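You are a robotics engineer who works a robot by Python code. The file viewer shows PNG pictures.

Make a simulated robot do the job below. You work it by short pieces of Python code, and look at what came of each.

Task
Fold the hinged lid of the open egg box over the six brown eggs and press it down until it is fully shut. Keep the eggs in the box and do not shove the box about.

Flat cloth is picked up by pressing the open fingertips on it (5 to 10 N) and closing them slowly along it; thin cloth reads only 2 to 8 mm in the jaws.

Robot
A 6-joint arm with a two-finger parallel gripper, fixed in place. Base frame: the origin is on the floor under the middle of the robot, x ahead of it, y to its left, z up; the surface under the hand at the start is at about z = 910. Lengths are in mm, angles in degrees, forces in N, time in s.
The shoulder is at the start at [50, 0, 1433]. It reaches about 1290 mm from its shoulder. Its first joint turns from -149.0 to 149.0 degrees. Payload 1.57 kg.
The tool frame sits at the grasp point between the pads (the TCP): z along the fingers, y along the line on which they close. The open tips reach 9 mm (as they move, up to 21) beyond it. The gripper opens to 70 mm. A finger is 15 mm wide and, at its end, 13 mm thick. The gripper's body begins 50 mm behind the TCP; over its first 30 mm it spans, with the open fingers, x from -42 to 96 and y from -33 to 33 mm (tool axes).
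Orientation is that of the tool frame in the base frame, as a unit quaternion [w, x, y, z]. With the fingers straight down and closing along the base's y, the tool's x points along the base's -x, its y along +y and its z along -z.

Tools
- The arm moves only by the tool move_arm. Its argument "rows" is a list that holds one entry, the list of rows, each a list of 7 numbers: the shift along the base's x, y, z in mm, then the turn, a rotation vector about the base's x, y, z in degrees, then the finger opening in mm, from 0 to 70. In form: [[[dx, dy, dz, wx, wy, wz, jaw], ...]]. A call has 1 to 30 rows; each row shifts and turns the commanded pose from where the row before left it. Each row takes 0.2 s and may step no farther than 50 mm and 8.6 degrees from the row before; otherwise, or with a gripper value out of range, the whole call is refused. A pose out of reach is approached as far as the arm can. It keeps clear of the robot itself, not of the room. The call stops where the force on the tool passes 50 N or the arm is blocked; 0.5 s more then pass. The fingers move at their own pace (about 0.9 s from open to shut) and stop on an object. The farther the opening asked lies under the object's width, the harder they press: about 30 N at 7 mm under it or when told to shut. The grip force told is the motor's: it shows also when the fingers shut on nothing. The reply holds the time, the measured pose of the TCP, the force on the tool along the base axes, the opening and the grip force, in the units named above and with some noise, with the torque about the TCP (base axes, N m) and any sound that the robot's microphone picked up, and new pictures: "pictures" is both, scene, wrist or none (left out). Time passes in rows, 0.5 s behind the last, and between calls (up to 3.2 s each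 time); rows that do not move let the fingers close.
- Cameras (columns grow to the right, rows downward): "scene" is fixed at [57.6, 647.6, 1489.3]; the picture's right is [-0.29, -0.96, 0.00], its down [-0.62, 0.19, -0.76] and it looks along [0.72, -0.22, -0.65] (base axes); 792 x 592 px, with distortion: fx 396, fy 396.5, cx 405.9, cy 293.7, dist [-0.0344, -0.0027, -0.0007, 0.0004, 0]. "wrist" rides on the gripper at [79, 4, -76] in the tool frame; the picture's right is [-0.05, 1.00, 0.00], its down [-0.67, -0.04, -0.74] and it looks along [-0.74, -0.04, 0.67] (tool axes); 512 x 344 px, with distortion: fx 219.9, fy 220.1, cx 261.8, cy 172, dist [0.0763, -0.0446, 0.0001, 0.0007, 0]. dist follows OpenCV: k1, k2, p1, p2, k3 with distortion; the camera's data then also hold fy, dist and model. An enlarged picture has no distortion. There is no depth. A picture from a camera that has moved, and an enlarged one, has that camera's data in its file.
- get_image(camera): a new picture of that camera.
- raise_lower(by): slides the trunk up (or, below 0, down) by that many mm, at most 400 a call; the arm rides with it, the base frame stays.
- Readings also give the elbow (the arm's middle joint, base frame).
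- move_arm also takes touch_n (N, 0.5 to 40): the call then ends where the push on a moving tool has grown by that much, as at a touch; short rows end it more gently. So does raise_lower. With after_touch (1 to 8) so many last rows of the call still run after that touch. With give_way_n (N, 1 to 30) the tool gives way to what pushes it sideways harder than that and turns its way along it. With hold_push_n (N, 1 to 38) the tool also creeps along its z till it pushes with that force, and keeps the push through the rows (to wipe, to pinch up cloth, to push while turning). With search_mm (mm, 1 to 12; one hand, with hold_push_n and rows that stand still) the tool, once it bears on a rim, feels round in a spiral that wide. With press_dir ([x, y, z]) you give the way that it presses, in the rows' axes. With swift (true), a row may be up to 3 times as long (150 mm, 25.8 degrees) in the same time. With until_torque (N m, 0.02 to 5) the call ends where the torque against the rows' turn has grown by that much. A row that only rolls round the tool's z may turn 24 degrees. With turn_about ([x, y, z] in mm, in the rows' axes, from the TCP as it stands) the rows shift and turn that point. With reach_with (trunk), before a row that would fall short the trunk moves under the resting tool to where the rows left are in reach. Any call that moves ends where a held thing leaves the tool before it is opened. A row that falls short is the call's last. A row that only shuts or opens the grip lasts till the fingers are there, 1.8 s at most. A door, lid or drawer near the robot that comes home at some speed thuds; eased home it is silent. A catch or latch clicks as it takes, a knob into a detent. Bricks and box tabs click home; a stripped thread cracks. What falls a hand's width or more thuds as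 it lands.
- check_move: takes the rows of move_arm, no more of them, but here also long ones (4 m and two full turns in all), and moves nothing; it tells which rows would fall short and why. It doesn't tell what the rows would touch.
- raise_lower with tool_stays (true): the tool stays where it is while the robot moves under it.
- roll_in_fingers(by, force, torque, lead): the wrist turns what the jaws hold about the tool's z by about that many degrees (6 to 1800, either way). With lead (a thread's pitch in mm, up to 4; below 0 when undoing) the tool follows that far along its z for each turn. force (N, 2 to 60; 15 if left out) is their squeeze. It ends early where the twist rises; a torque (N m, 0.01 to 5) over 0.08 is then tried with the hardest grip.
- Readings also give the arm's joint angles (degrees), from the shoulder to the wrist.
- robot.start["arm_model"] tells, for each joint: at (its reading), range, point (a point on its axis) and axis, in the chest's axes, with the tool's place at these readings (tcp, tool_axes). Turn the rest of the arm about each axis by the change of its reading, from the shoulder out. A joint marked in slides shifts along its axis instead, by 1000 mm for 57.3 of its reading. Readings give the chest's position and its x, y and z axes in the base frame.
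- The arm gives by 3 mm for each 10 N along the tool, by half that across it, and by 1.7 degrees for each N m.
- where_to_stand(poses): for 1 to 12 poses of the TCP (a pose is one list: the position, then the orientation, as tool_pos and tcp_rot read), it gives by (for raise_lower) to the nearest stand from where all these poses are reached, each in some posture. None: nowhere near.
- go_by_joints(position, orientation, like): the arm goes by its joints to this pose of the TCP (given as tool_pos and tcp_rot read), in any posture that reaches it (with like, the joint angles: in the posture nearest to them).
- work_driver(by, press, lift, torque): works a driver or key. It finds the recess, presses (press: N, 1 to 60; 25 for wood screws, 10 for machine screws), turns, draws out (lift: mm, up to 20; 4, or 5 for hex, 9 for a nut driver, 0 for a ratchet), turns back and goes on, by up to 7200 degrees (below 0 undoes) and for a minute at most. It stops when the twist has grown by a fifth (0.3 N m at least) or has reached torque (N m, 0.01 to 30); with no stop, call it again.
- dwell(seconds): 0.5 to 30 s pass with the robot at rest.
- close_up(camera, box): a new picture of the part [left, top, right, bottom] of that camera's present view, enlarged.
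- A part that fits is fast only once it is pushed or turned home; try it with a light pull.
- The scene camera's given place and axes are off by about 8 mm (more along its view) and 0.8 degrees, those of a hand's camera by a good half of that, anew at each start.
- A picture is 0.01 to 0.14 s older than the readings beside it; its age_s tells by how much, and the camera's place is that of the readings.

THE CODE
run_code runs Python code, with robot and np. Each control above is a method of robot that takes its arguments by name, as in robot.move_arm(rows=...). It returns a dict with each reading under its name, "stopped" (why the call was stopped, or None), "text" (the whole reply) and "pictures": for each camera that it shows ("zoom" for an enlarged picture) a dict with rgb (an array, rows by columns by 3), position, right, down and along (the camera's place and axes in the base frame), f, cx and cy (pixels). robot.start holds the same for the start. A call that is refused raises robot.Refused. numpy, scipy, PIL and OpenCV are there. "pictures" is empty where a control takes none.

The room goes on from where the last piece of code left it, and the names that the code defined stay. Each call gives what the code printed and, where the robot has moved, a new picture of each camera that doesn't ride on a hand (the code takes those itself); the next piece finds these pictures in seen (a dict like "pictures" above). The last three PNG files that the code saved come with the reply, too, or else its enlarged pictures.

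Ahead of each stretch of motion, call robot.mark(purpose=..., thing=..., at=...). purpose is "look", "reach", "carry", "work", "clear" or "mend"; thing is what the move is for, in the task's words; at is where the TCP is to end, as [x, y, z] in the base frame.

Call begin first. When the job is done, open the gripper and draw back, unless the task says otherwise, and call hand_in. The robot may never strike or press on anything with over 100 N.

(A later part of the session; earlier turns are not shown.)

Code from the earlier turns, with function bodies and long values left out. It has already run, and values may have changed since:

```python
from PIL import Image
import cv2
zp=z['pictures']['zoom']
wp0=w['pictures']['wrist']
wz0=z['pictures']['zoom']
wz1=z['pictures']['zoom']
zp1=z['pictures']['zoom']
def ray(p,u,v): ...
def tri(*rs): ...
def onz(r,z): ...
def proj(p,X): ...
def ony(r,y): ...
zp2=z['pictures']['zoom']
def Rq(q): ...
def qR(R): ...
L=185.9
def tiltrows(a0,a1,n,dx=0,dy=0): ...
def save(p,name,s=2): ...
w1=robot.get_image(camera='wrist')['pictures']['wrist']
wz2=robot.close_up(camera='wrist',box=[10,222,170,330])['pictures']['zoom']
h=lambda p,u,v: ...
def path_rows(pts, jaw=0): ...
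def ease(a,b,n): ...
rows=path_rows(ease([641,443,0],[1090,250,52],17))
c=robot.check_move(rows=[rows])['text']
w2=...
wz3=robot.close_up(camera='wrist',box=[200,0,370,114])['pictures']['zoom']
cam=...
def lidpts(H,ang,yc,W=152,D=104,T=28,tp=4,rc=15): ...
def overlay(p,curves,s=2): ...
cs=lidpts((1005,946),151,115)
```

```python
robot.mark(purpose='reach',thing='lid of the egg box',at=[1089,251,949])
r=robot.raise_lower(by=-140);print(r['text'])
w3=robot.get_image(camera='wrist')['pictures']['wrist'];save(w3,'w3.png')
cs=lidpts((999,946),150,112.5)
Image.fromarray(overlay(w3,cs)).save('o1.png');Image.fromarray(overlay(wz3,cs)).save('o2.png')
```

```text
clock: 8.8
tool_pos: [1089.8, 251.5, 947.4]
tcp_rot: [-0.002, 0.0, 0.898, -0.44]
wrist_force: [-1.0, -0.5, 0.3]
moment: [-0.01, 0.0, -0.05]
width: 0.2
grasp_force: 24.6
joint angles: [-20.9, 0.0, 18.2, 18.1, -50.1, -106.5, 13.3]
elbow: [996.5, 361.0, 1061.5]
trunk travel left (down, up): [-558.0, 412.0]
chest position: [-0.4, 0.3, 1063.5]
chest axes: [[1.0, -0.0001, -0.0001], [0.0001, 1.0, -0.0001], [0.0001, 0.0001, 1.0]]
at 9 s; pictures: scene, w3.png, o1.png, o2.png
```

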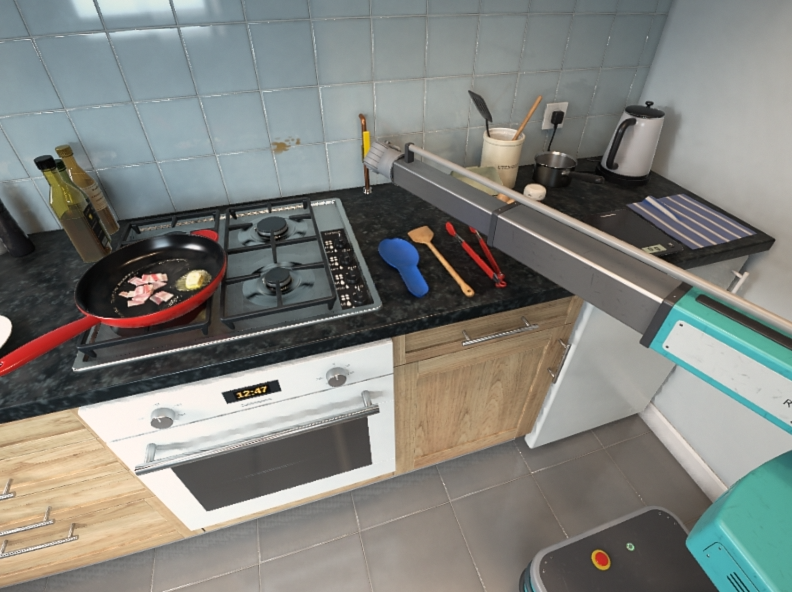

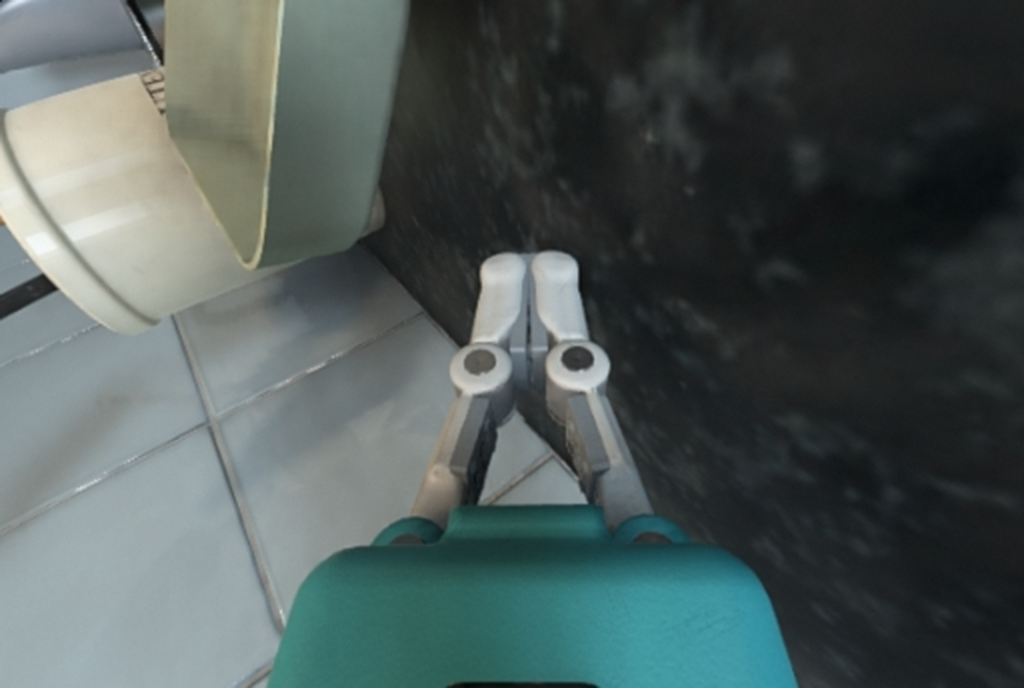

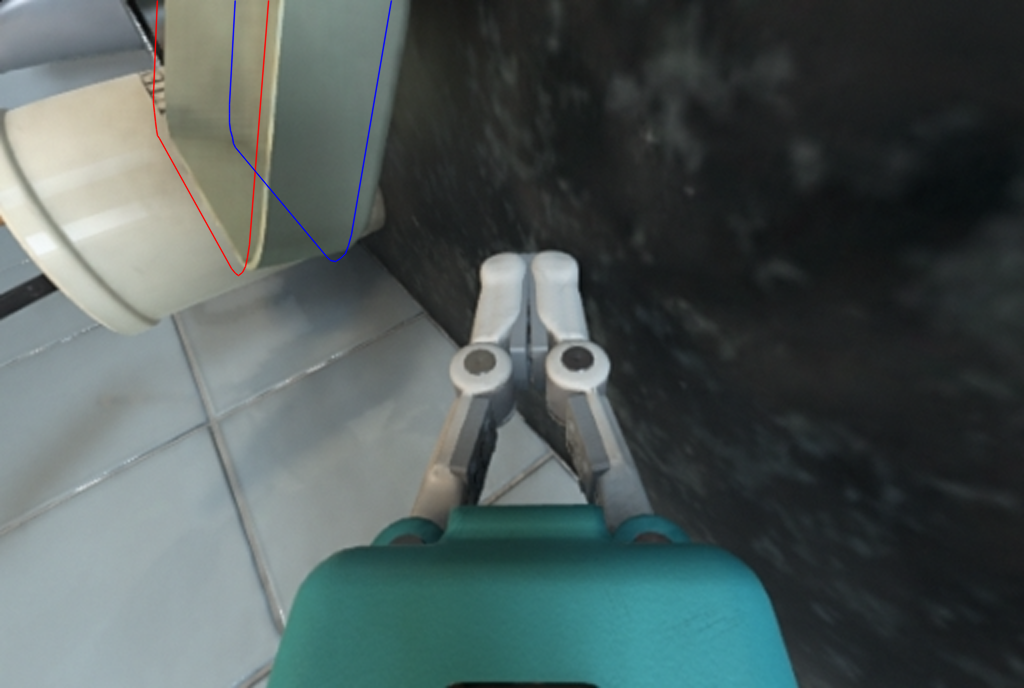

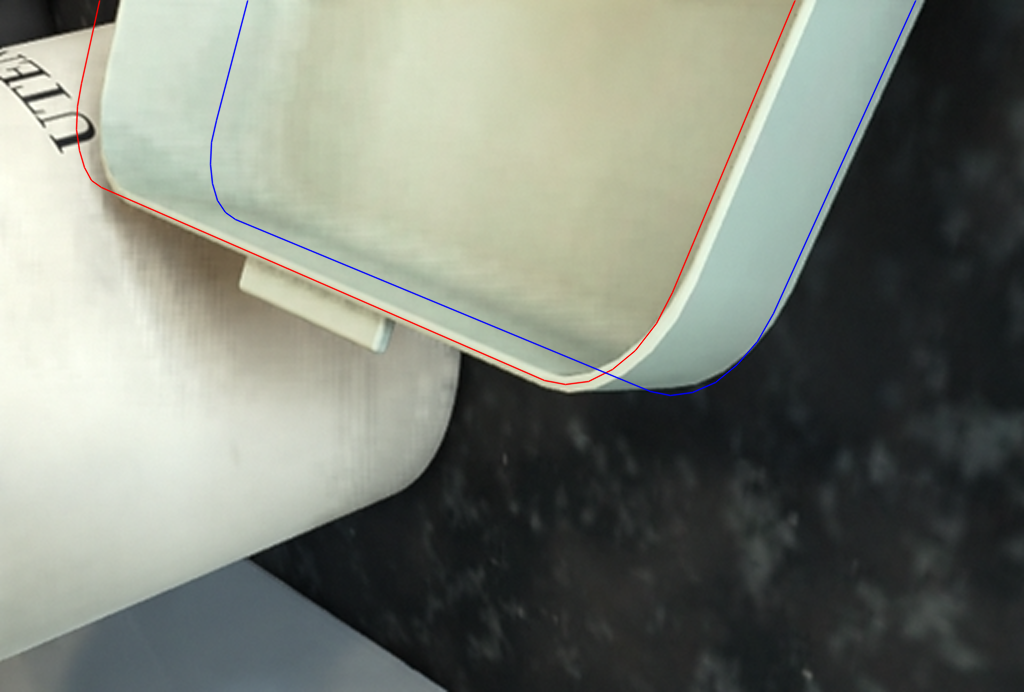

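```python
Hh=948.3+L*np.cos(np.radians(52))
tilt=lambda z: float(np.degrees(np.arccos((Hh-z)/L)))
def arc(phi):
    rr=np.interp(phi,[3.3,30,95,150],[90,80,80,94]);y=np.interp(phi,[3.3,30,90,140],[194,178,176,145])
    return [999+rr*np.cos(np.radians(phi)),y,tilt(943+rr*np.sin(np.radians(phi)))]
pts=[[1089.5,251,52],[1089.5,243,52],[1089.5,227,52],[1089.5,211,52],[1089.5,200,52]]+[arc(p) for p in (5,9,14,20,27,34,41,47,51)]
print(np.round(pts,1))
rows=path_rows(pts)
c=robot.check_move(rows=[rows])['text'];print(c)
if 'every row' in c:
    robot.mark(purpose='work',thing='lid of the egg box',at=[1049,177,1005])
    r=robot.move_arm(rows=[rows]);print(r['text'])
    w4=robot.get_image(camera='wrist')['pictures']['wrist']
    Image.fromarray(overlay(w4,lidpts((999,943),101,112.5))).save('o1.png')
    save(robot.close_up(camera='scene',box=[400,120,560,240])['pictures']['zoom'],'z.png',1)
```

```text
[[1089.5  251.    52. ]
 [1089.5  243.    52. ]
 [1089.5  227.    52. ]
 [1089.5  211.    52. ]
 [1089.5  200.    52. ]
 [1088.   193.    53. ]
 [1085.8  190.6   55.2]
 [1082.4  187.6   57.8]
 [1077.7  184.    60.7]
 [1071.3  179.8   63.5]
 [1065.3  177.9   66.2]
 [1059.4  177.6   68.8]
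 [1053.6  177.4   70.8]
 [1049.3  177.3   72. ]]
every row is in reach
clock: 11.6
tool_pos: [1048.8, 177.0, 1004.7]
tcp_rot: [0.001, 0.001, 0.809, -0.587]
wrist_force: [0.7, -0.3, 0.9]
moment: [0.03, 0.02, -0.01]
width: 0.2
grasp_force: 24.5
joint angles: [-19.5, 0.0, 16.7, 16.5, -71.0, -108.5, 6.3]
elbow: [953.3, 319.7, 1061.5]
joints allow a turn about the tool's z of: [160.0, -170.0]
trunk travel left (down, up): [-558.0, 412.0]
chest position: [-0.4, 0.3, 1063.1]
chest axes: [[1.0, -0.0001, -0.0001], [0.0001, 1.0, -0.0001], [0.0001, 0.0001, 1.0]]
at 12 s; pictures: scene, o1.png, z.png
```

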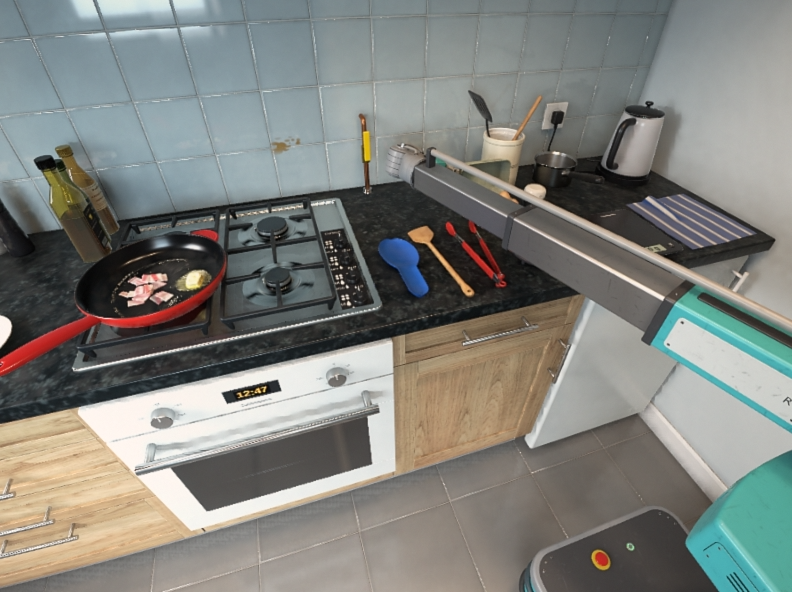

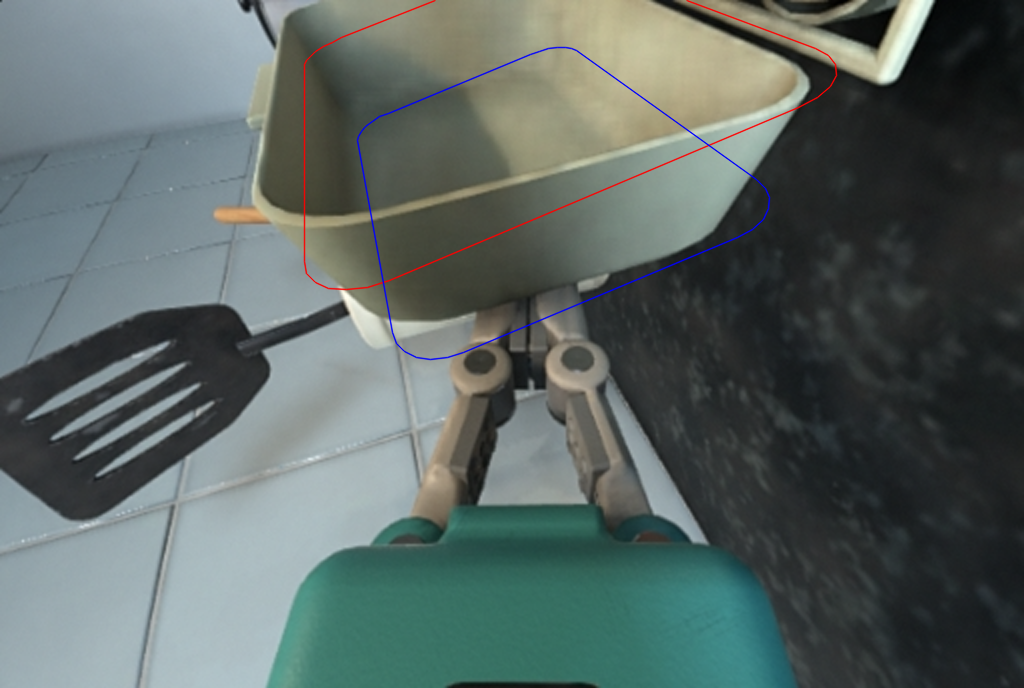

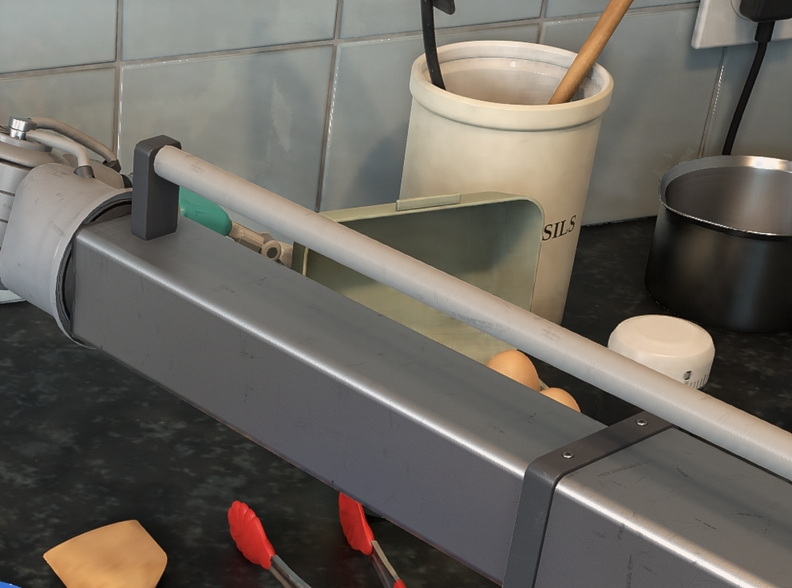

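```python
last=pts[-1]
P=[(1044,177,1009),(1033,177,1016),(1019,176,1022),(1004,176,1025),(988,174,1027),(972,170,1028),(957,164,1027),(943,157,1024),(931,150,1020),(923,146,1015),(920,145,1011)]
pts=[last]+[[x,y,tilt(z)] for x,y,z in P]
rows=path_rows(pts)
c=robot.check_move(rows=[rows])['text'];print(c)
if 'every row' in c:
    robot.mark(purpose='work',thing='lid of the egg box',at=list(P[-1]))
    r=robot.move_arm(rows=[rows]);print(r['text'])
    w5=robot.get_image(camera='wrist')['pictures']['wrist']
    Image.fromarray(overlay(w5,lidpts((999,946),0,112.5,T=30))).save('o1.png');save(w5,'w5.png')
    save(robot.close_up(camera='scene',box=[400,120,560,240])['pictures']['zoom'],'z.png',1)
```

```text
every row is in reach
clock: 14.1
tool_pos: [919.8, 145.8, 1011.6]
tcp_rot: [0.0, -0.002, 0.799, -0.601]
wrist_force: [0.8, 0.0, -0.9]
moment: [-0.01, 0.03, 0.01]
width: 0.2
grasp_force: 24.2
joint angles: [-20.5, 0.0, 12.9, 12.8, -72.9, -109.5, 5.8]
elbow: [827.8, 289.0, 1062.2]
joints allow a turn about the tool's z of: [160.0, -170.0]
trunk travel left (down, up): [-558.0, 412.0]
chest position: [-0.0, 0.2, 1062.9]
chest axes: [[1.0, -0.0001, -0.0001], [0.0001, 1.0, -0.0001], [0.0001, 0.0001, 1.0]]
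heard: click
at 14 s; pictures: scene, o1.png, w5.png, z.png
```

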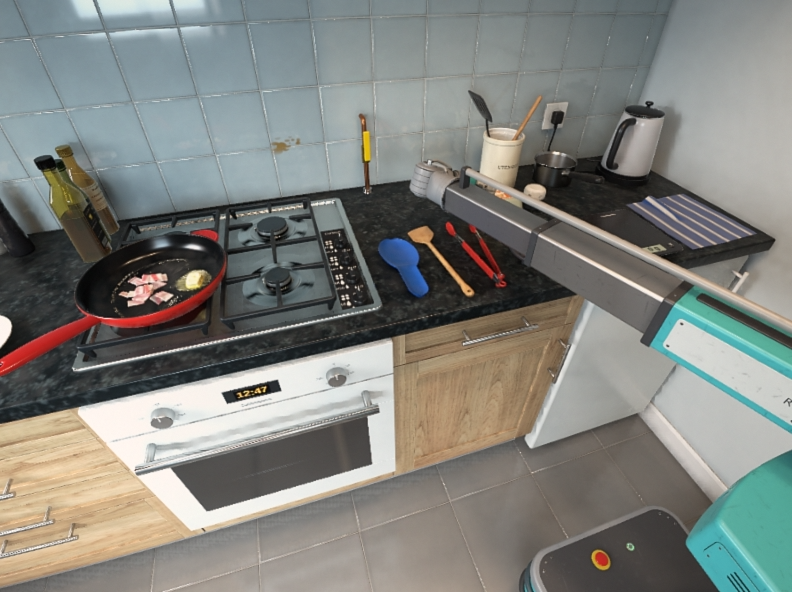

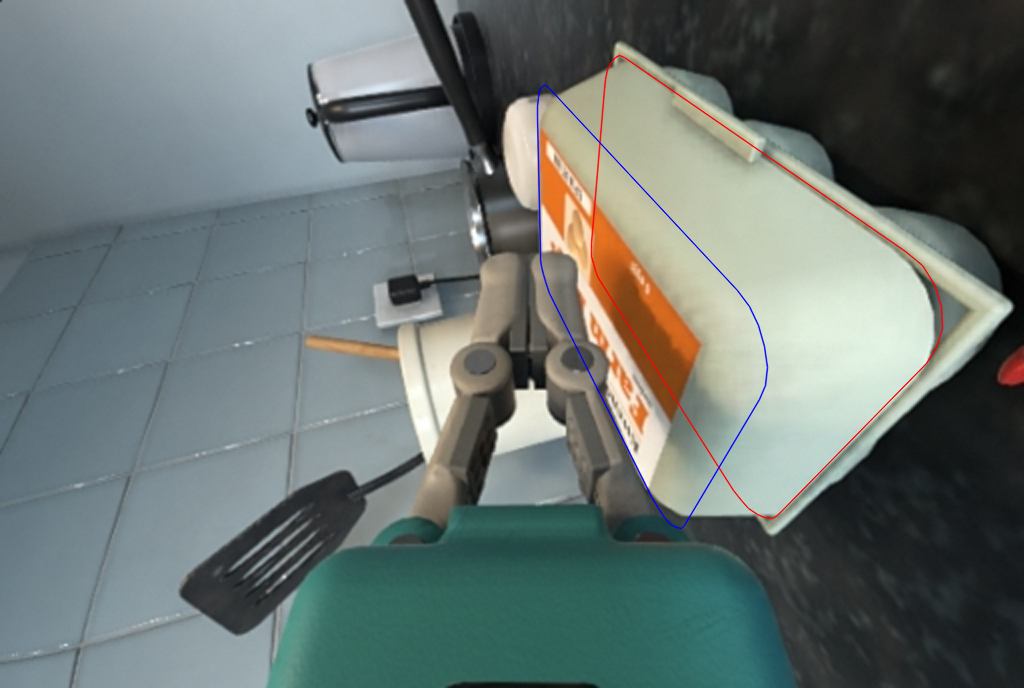

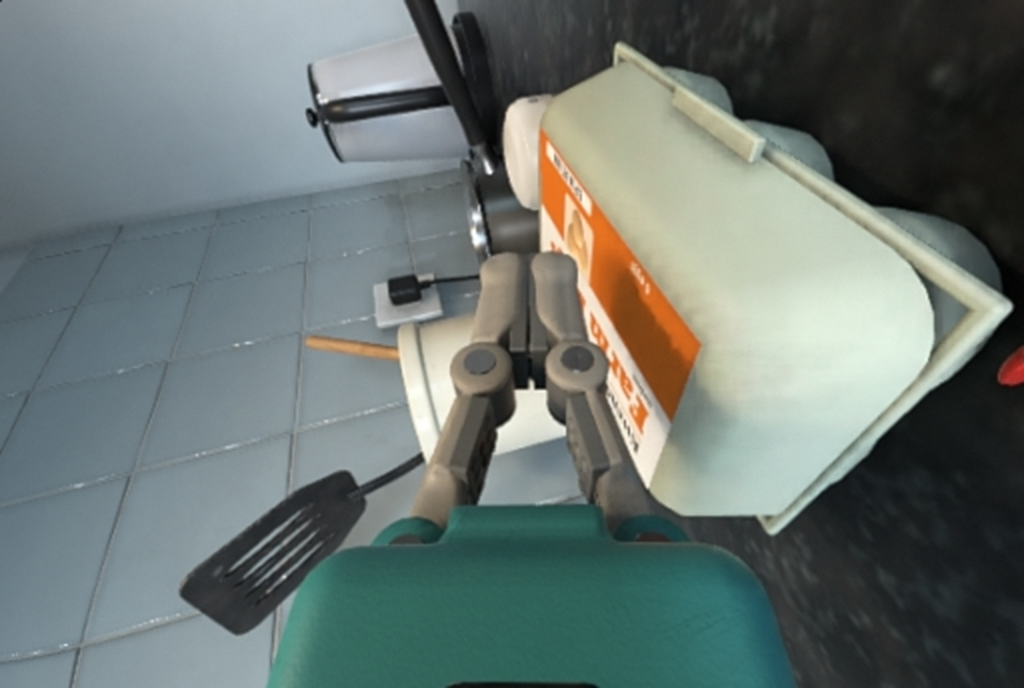

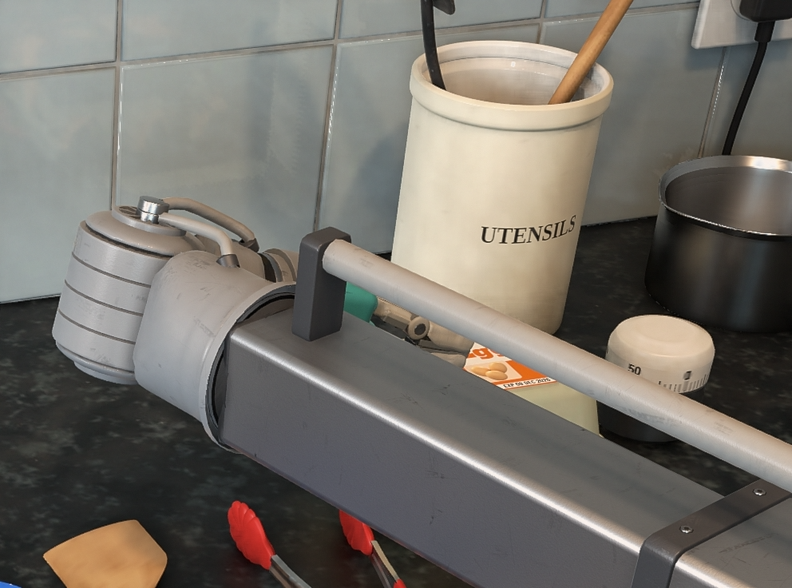

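```python
a=robot.close_up(camera='wrist',box=[290,10,512,190])['pictures']['zoom'];save(a,'before.png')
last=pts[-1]
Z=[1007,1003,1000,998]+list(np.arange(997,983,-1.0))
pp=[last]+[[920+min(i+1,2),145-min(i+1,3),tilt(z)] for i,z in enumerate(Z)]
rows=path_rows(pp)
c=robot.check_move(rows=[rows])['text'];print(c)
if 'every row' in c:
    robot.mark(purpose='work',thing='lid of the egg box',at=[922,142,993])
    r=robot.move_arm(rows=[rows],touch_n=7);print(r['text'])
    w6=robot.get_image(camera='wrist')['pictures']['wrist'];save(w6,'w6.png')
    b=robot.close_up(camera='wrist',box=[270,0,492,180])['pictures']['zoom'];save(b,'after.png')
```

```text
every row is in reach
clock: 16.5
tool_pos: [920.6, 141.1, 995.9]
tcp_rot: [0.002, 0.0, 0.827, -0.563]
wrist_force: [0.7, -1.2, 3.7]
moment: [-0.08, -0.03, 0.02]
width: 0.2
grasp_force: 24.8
joint angles: [-19.9, 0.0, 12.9, 12.7, -67.3, -108.2, 7.7]
elbow: [830.1, 279.9, 1065.7]
joints allow a turn about the tool's z of: [160.0, -180.0]
trunk travel left (down, up): [-559.0, 411.0]
chest position: [0.5, -1.0, 1064.4]
chest axes: [[1.0, -0.0001, 0.0001], [0.0001, 1.0, 0.0], [-0.0001, 0.0, 1.0]]
stopped in row 9: the force on the tool changed by as much as was asked; the commanded pose now lies on the row's line, as far along as the tool got
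at 17 s; pictures: scene, before.png, w6.png, after.png
```

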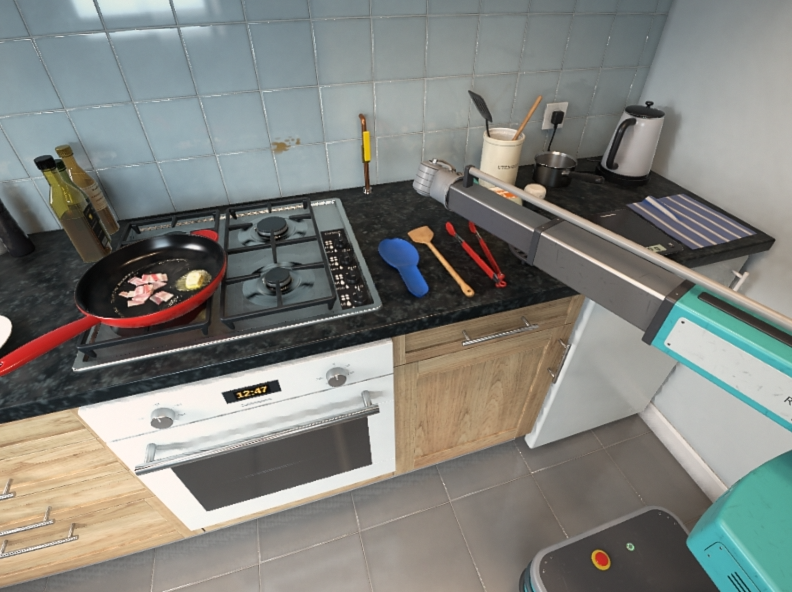

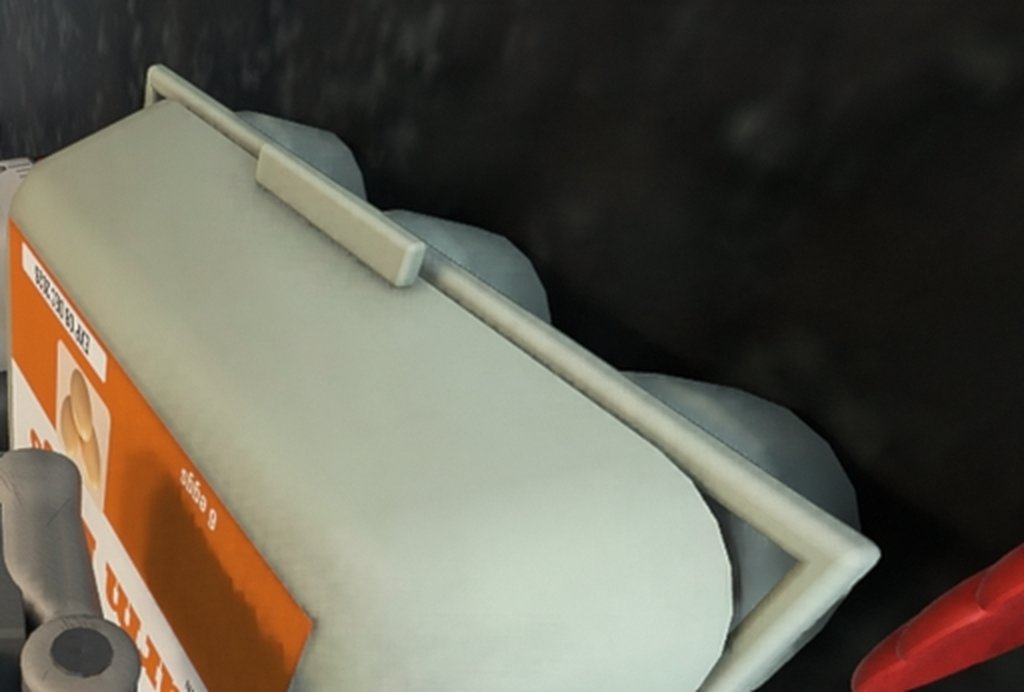

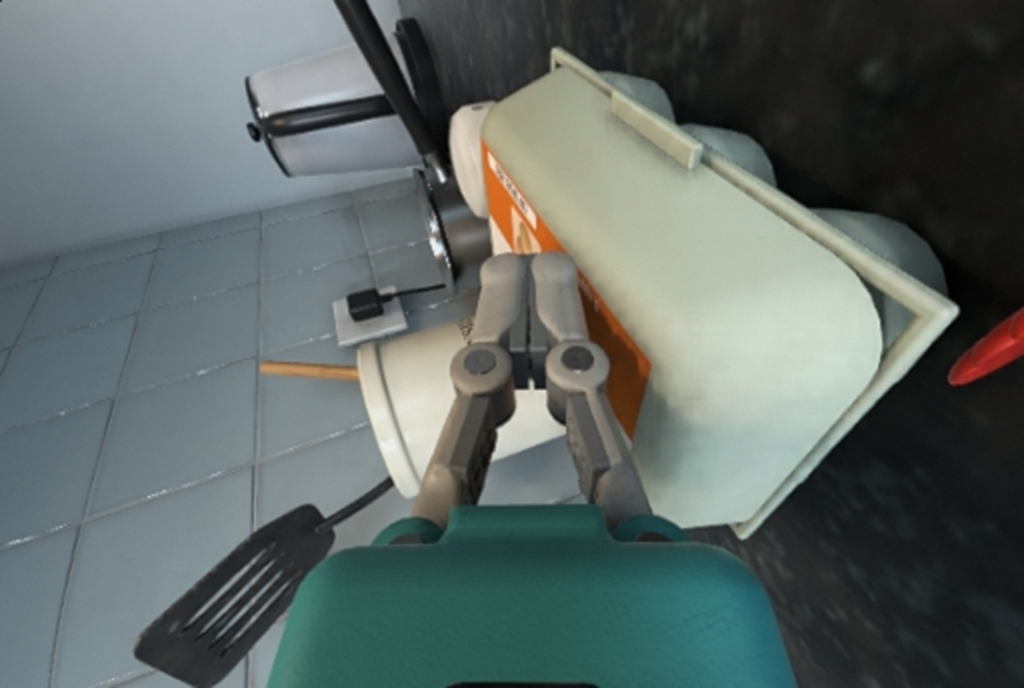

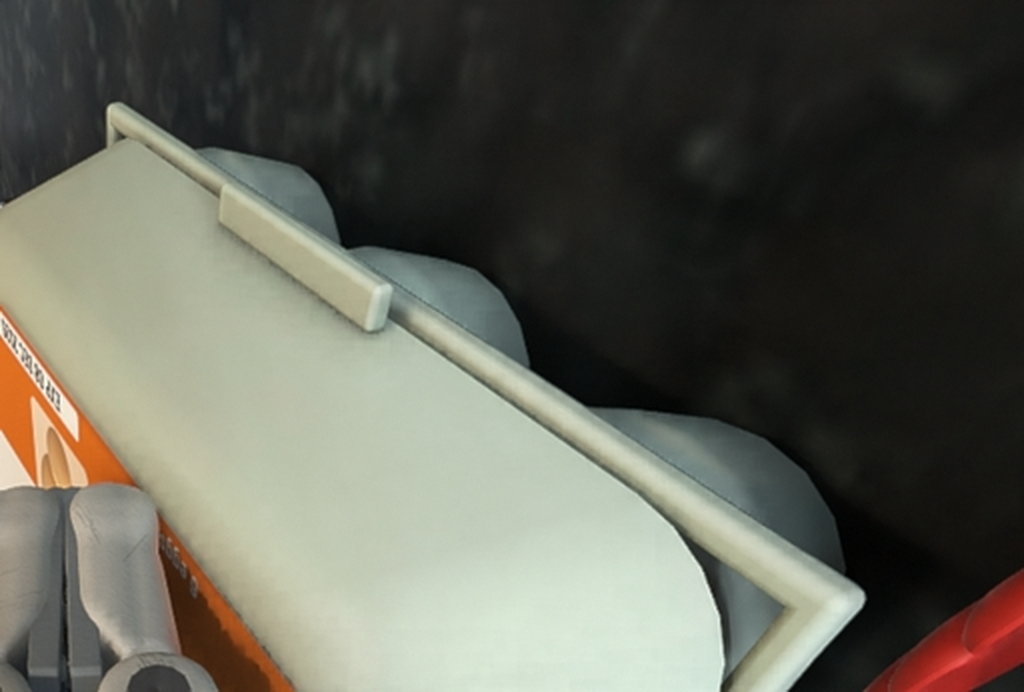

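```python
c=robot.close_up(camera='wrist',box=[300,140,512,282])['pictures']['zoom'];save(c,'side.png')
def slope(p,q1,q2):
    n=np.cross(h(p,*q1)[1],h(p,*q2)[1]);return np.degrees(np.arctan(n[0]/n[2])).round(2)
print('label left',slope(w5,(701,347),(647,490)),'label right',slope(w5,(540,128),(540,250)),'tray left',slope(w5,(1012,307),(775,534)))
```

```text
label left -0.28 label right -1.25 tray left -0.22
at 17 s; pictures: side.png
```

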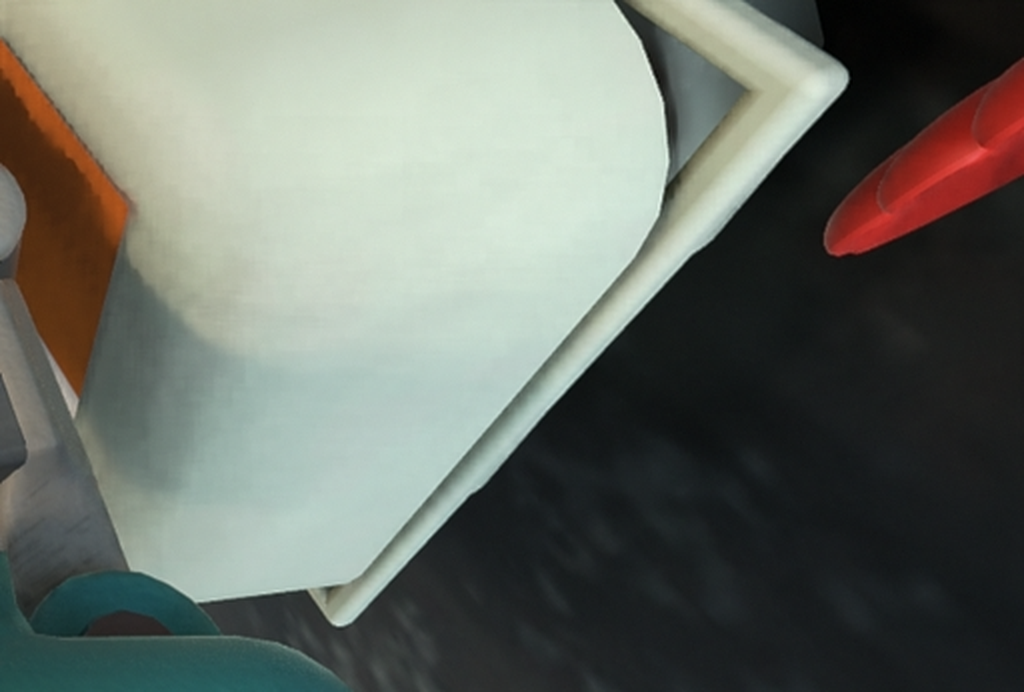

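```python
robot.mark(purpose='clear',thing='egg box',at=[921,141,1146])
r=robot.raise_lower(by=150);print(r['tool_pos'],r['stopped'],'heard' in r['text'])
t0=float(np.degrees(np.arccos(-Rq(r['tcp_rot']).as_matrix()[2,2])))
rows=path_rows(ease([921,141,t0],[830,230,t0],6),jaw=70)
c=robot.check_move(rows=[rows])['text'];print(c)
if 'every row' in c:
    robot.mark(purpose='clear',thing='egg box',at=[830,230,1146])
    r=robot.move_arm(rows=[rows]);print(r['text'])
save(robot.close_up(camera='scene',box=[430,140,562,239])['pictures']['zoom'],'z.png',1)
w7=robot.get_image(camera='wrist')['pictures']['wrist']
Image.fromarray(overlay(w7,lidpts((999,946),0,112.5,T=30))).save('o1.png')
```

```text
[920.9, 141.7, 1144.9] None False
would fall short: row 3, 4, 5, 6 (row 3: the arm would meet the robot's body; short by 22.0 mm and 0.0 degrees; no clear posture reaches the last pose from here; with reach_with the robot looks for a place from which the rows are in reach)
at 19 s; pictures: scene, z.png, o1.png
```

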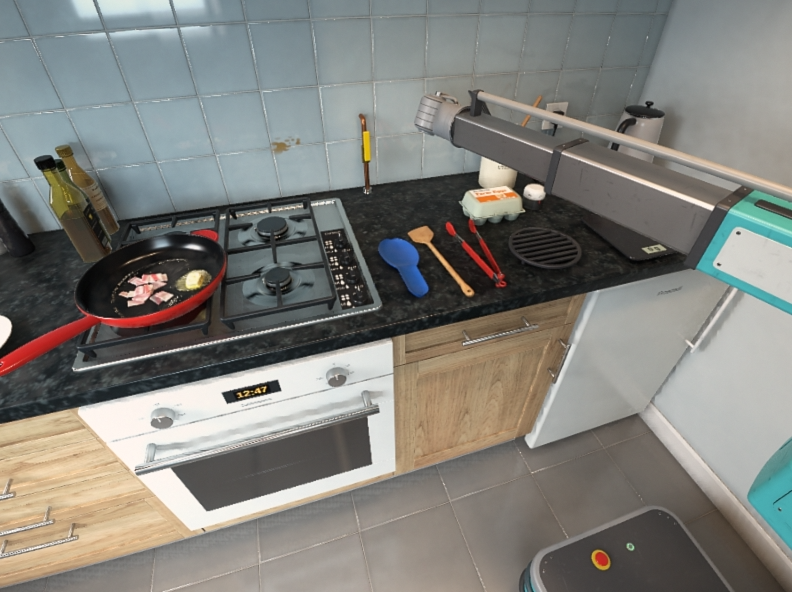

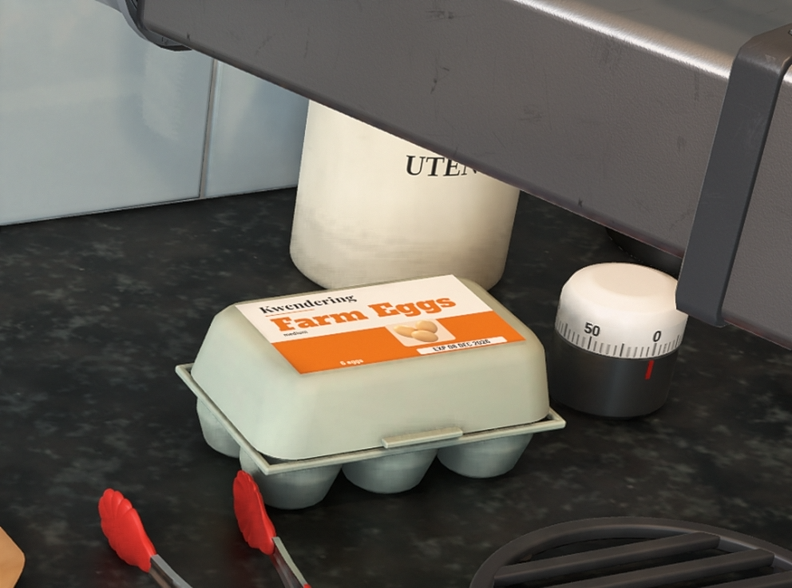

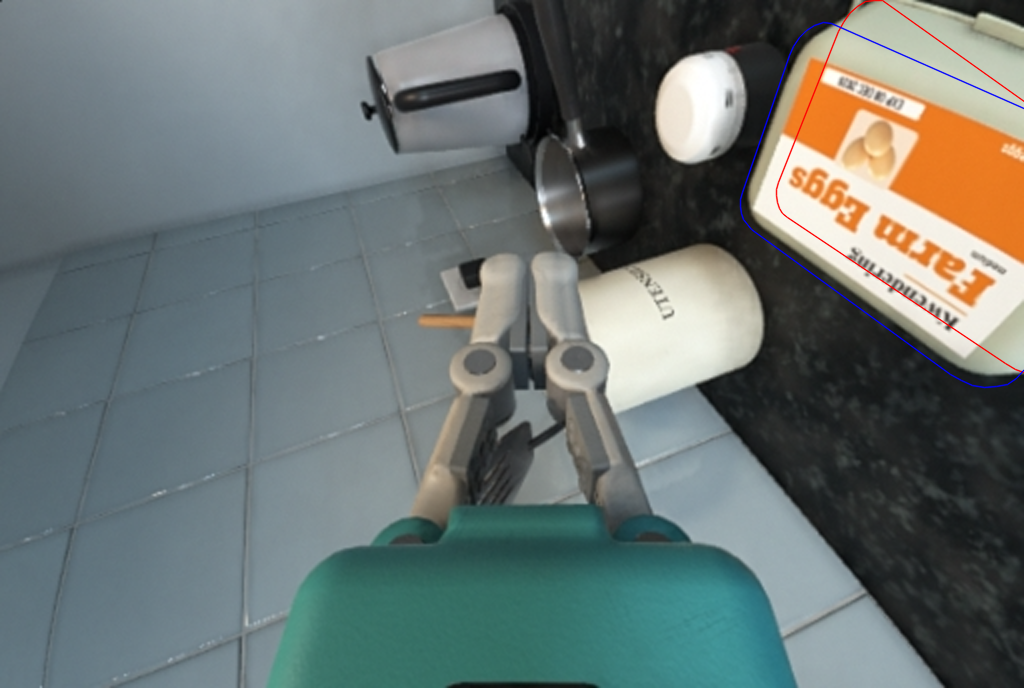

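```python
rows=path_rows(ease([921,141,t0],[830,120,60],6),jaw=70)
c=robot.check_move(rows=[rows])['text'];print(c)
if 'every row' in c:
    robot.mark(purpose='clear',thing='egg box',at=[830,120,1120])
    r=robot.move_arm(rows=[rows]);print(r['text'])
save(robot.close_up(camera='scene',box=[430,140,562,239])['pictures']['zoom'],'z.png',1)
```

```text
every row is in reach
clock: 20.2
tool_pos: [830.3, 120.8, 1121.9]
tcp_rot: [0.002, -0.002, 0.866, -0.501]
wrist_force: [-1.3, 0.7, 0.3]
moment: [-0.05, 0.03, -0.01]
width: 69.7
grasp_force: 0.0
joint angles: [-19.9, 0.0, 10.1, 9.9, -58.6, -106.8, 10.1]
elbow: [735.3, 248.7, 1214.3]
joints allow a turn about the tool's z of: [160.0, -180.0]
trunk travel left (down, up): [-709.0, 261.0]
chest position: [0.2, -0.6, 1214.8]
chest axes: [[1.0, 0.0, 0.0], [0.0, 1.0, 0.0], [0.0, 0.0, 1.0]]
at 20 s; pictures: scene, z.png
```

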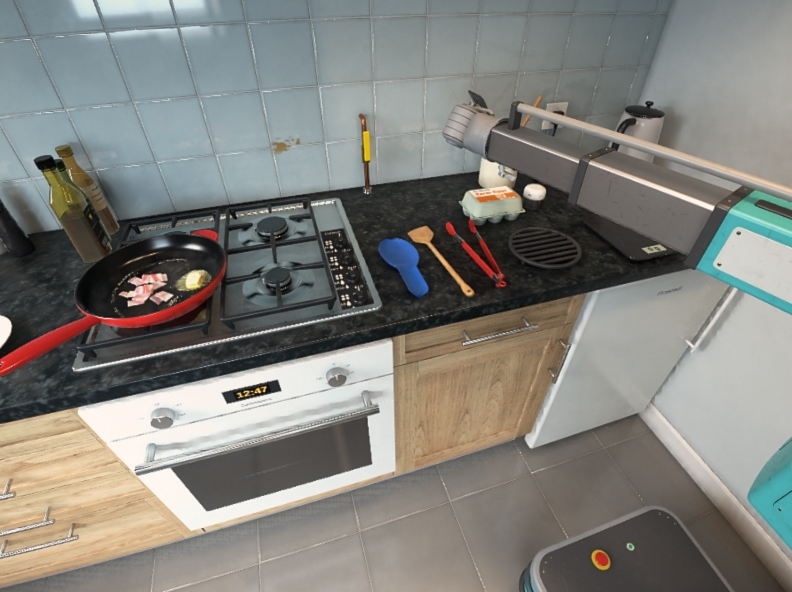

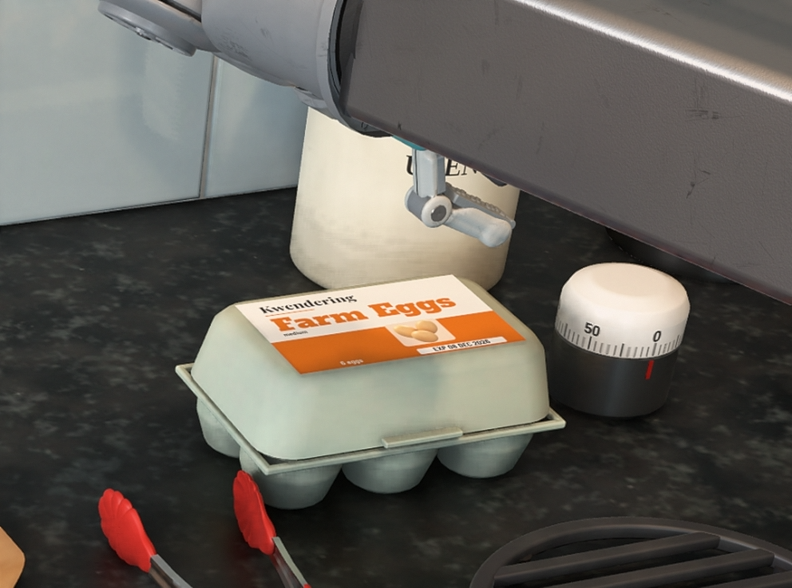

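Request:
hand_in()

```text
Handed in.
```

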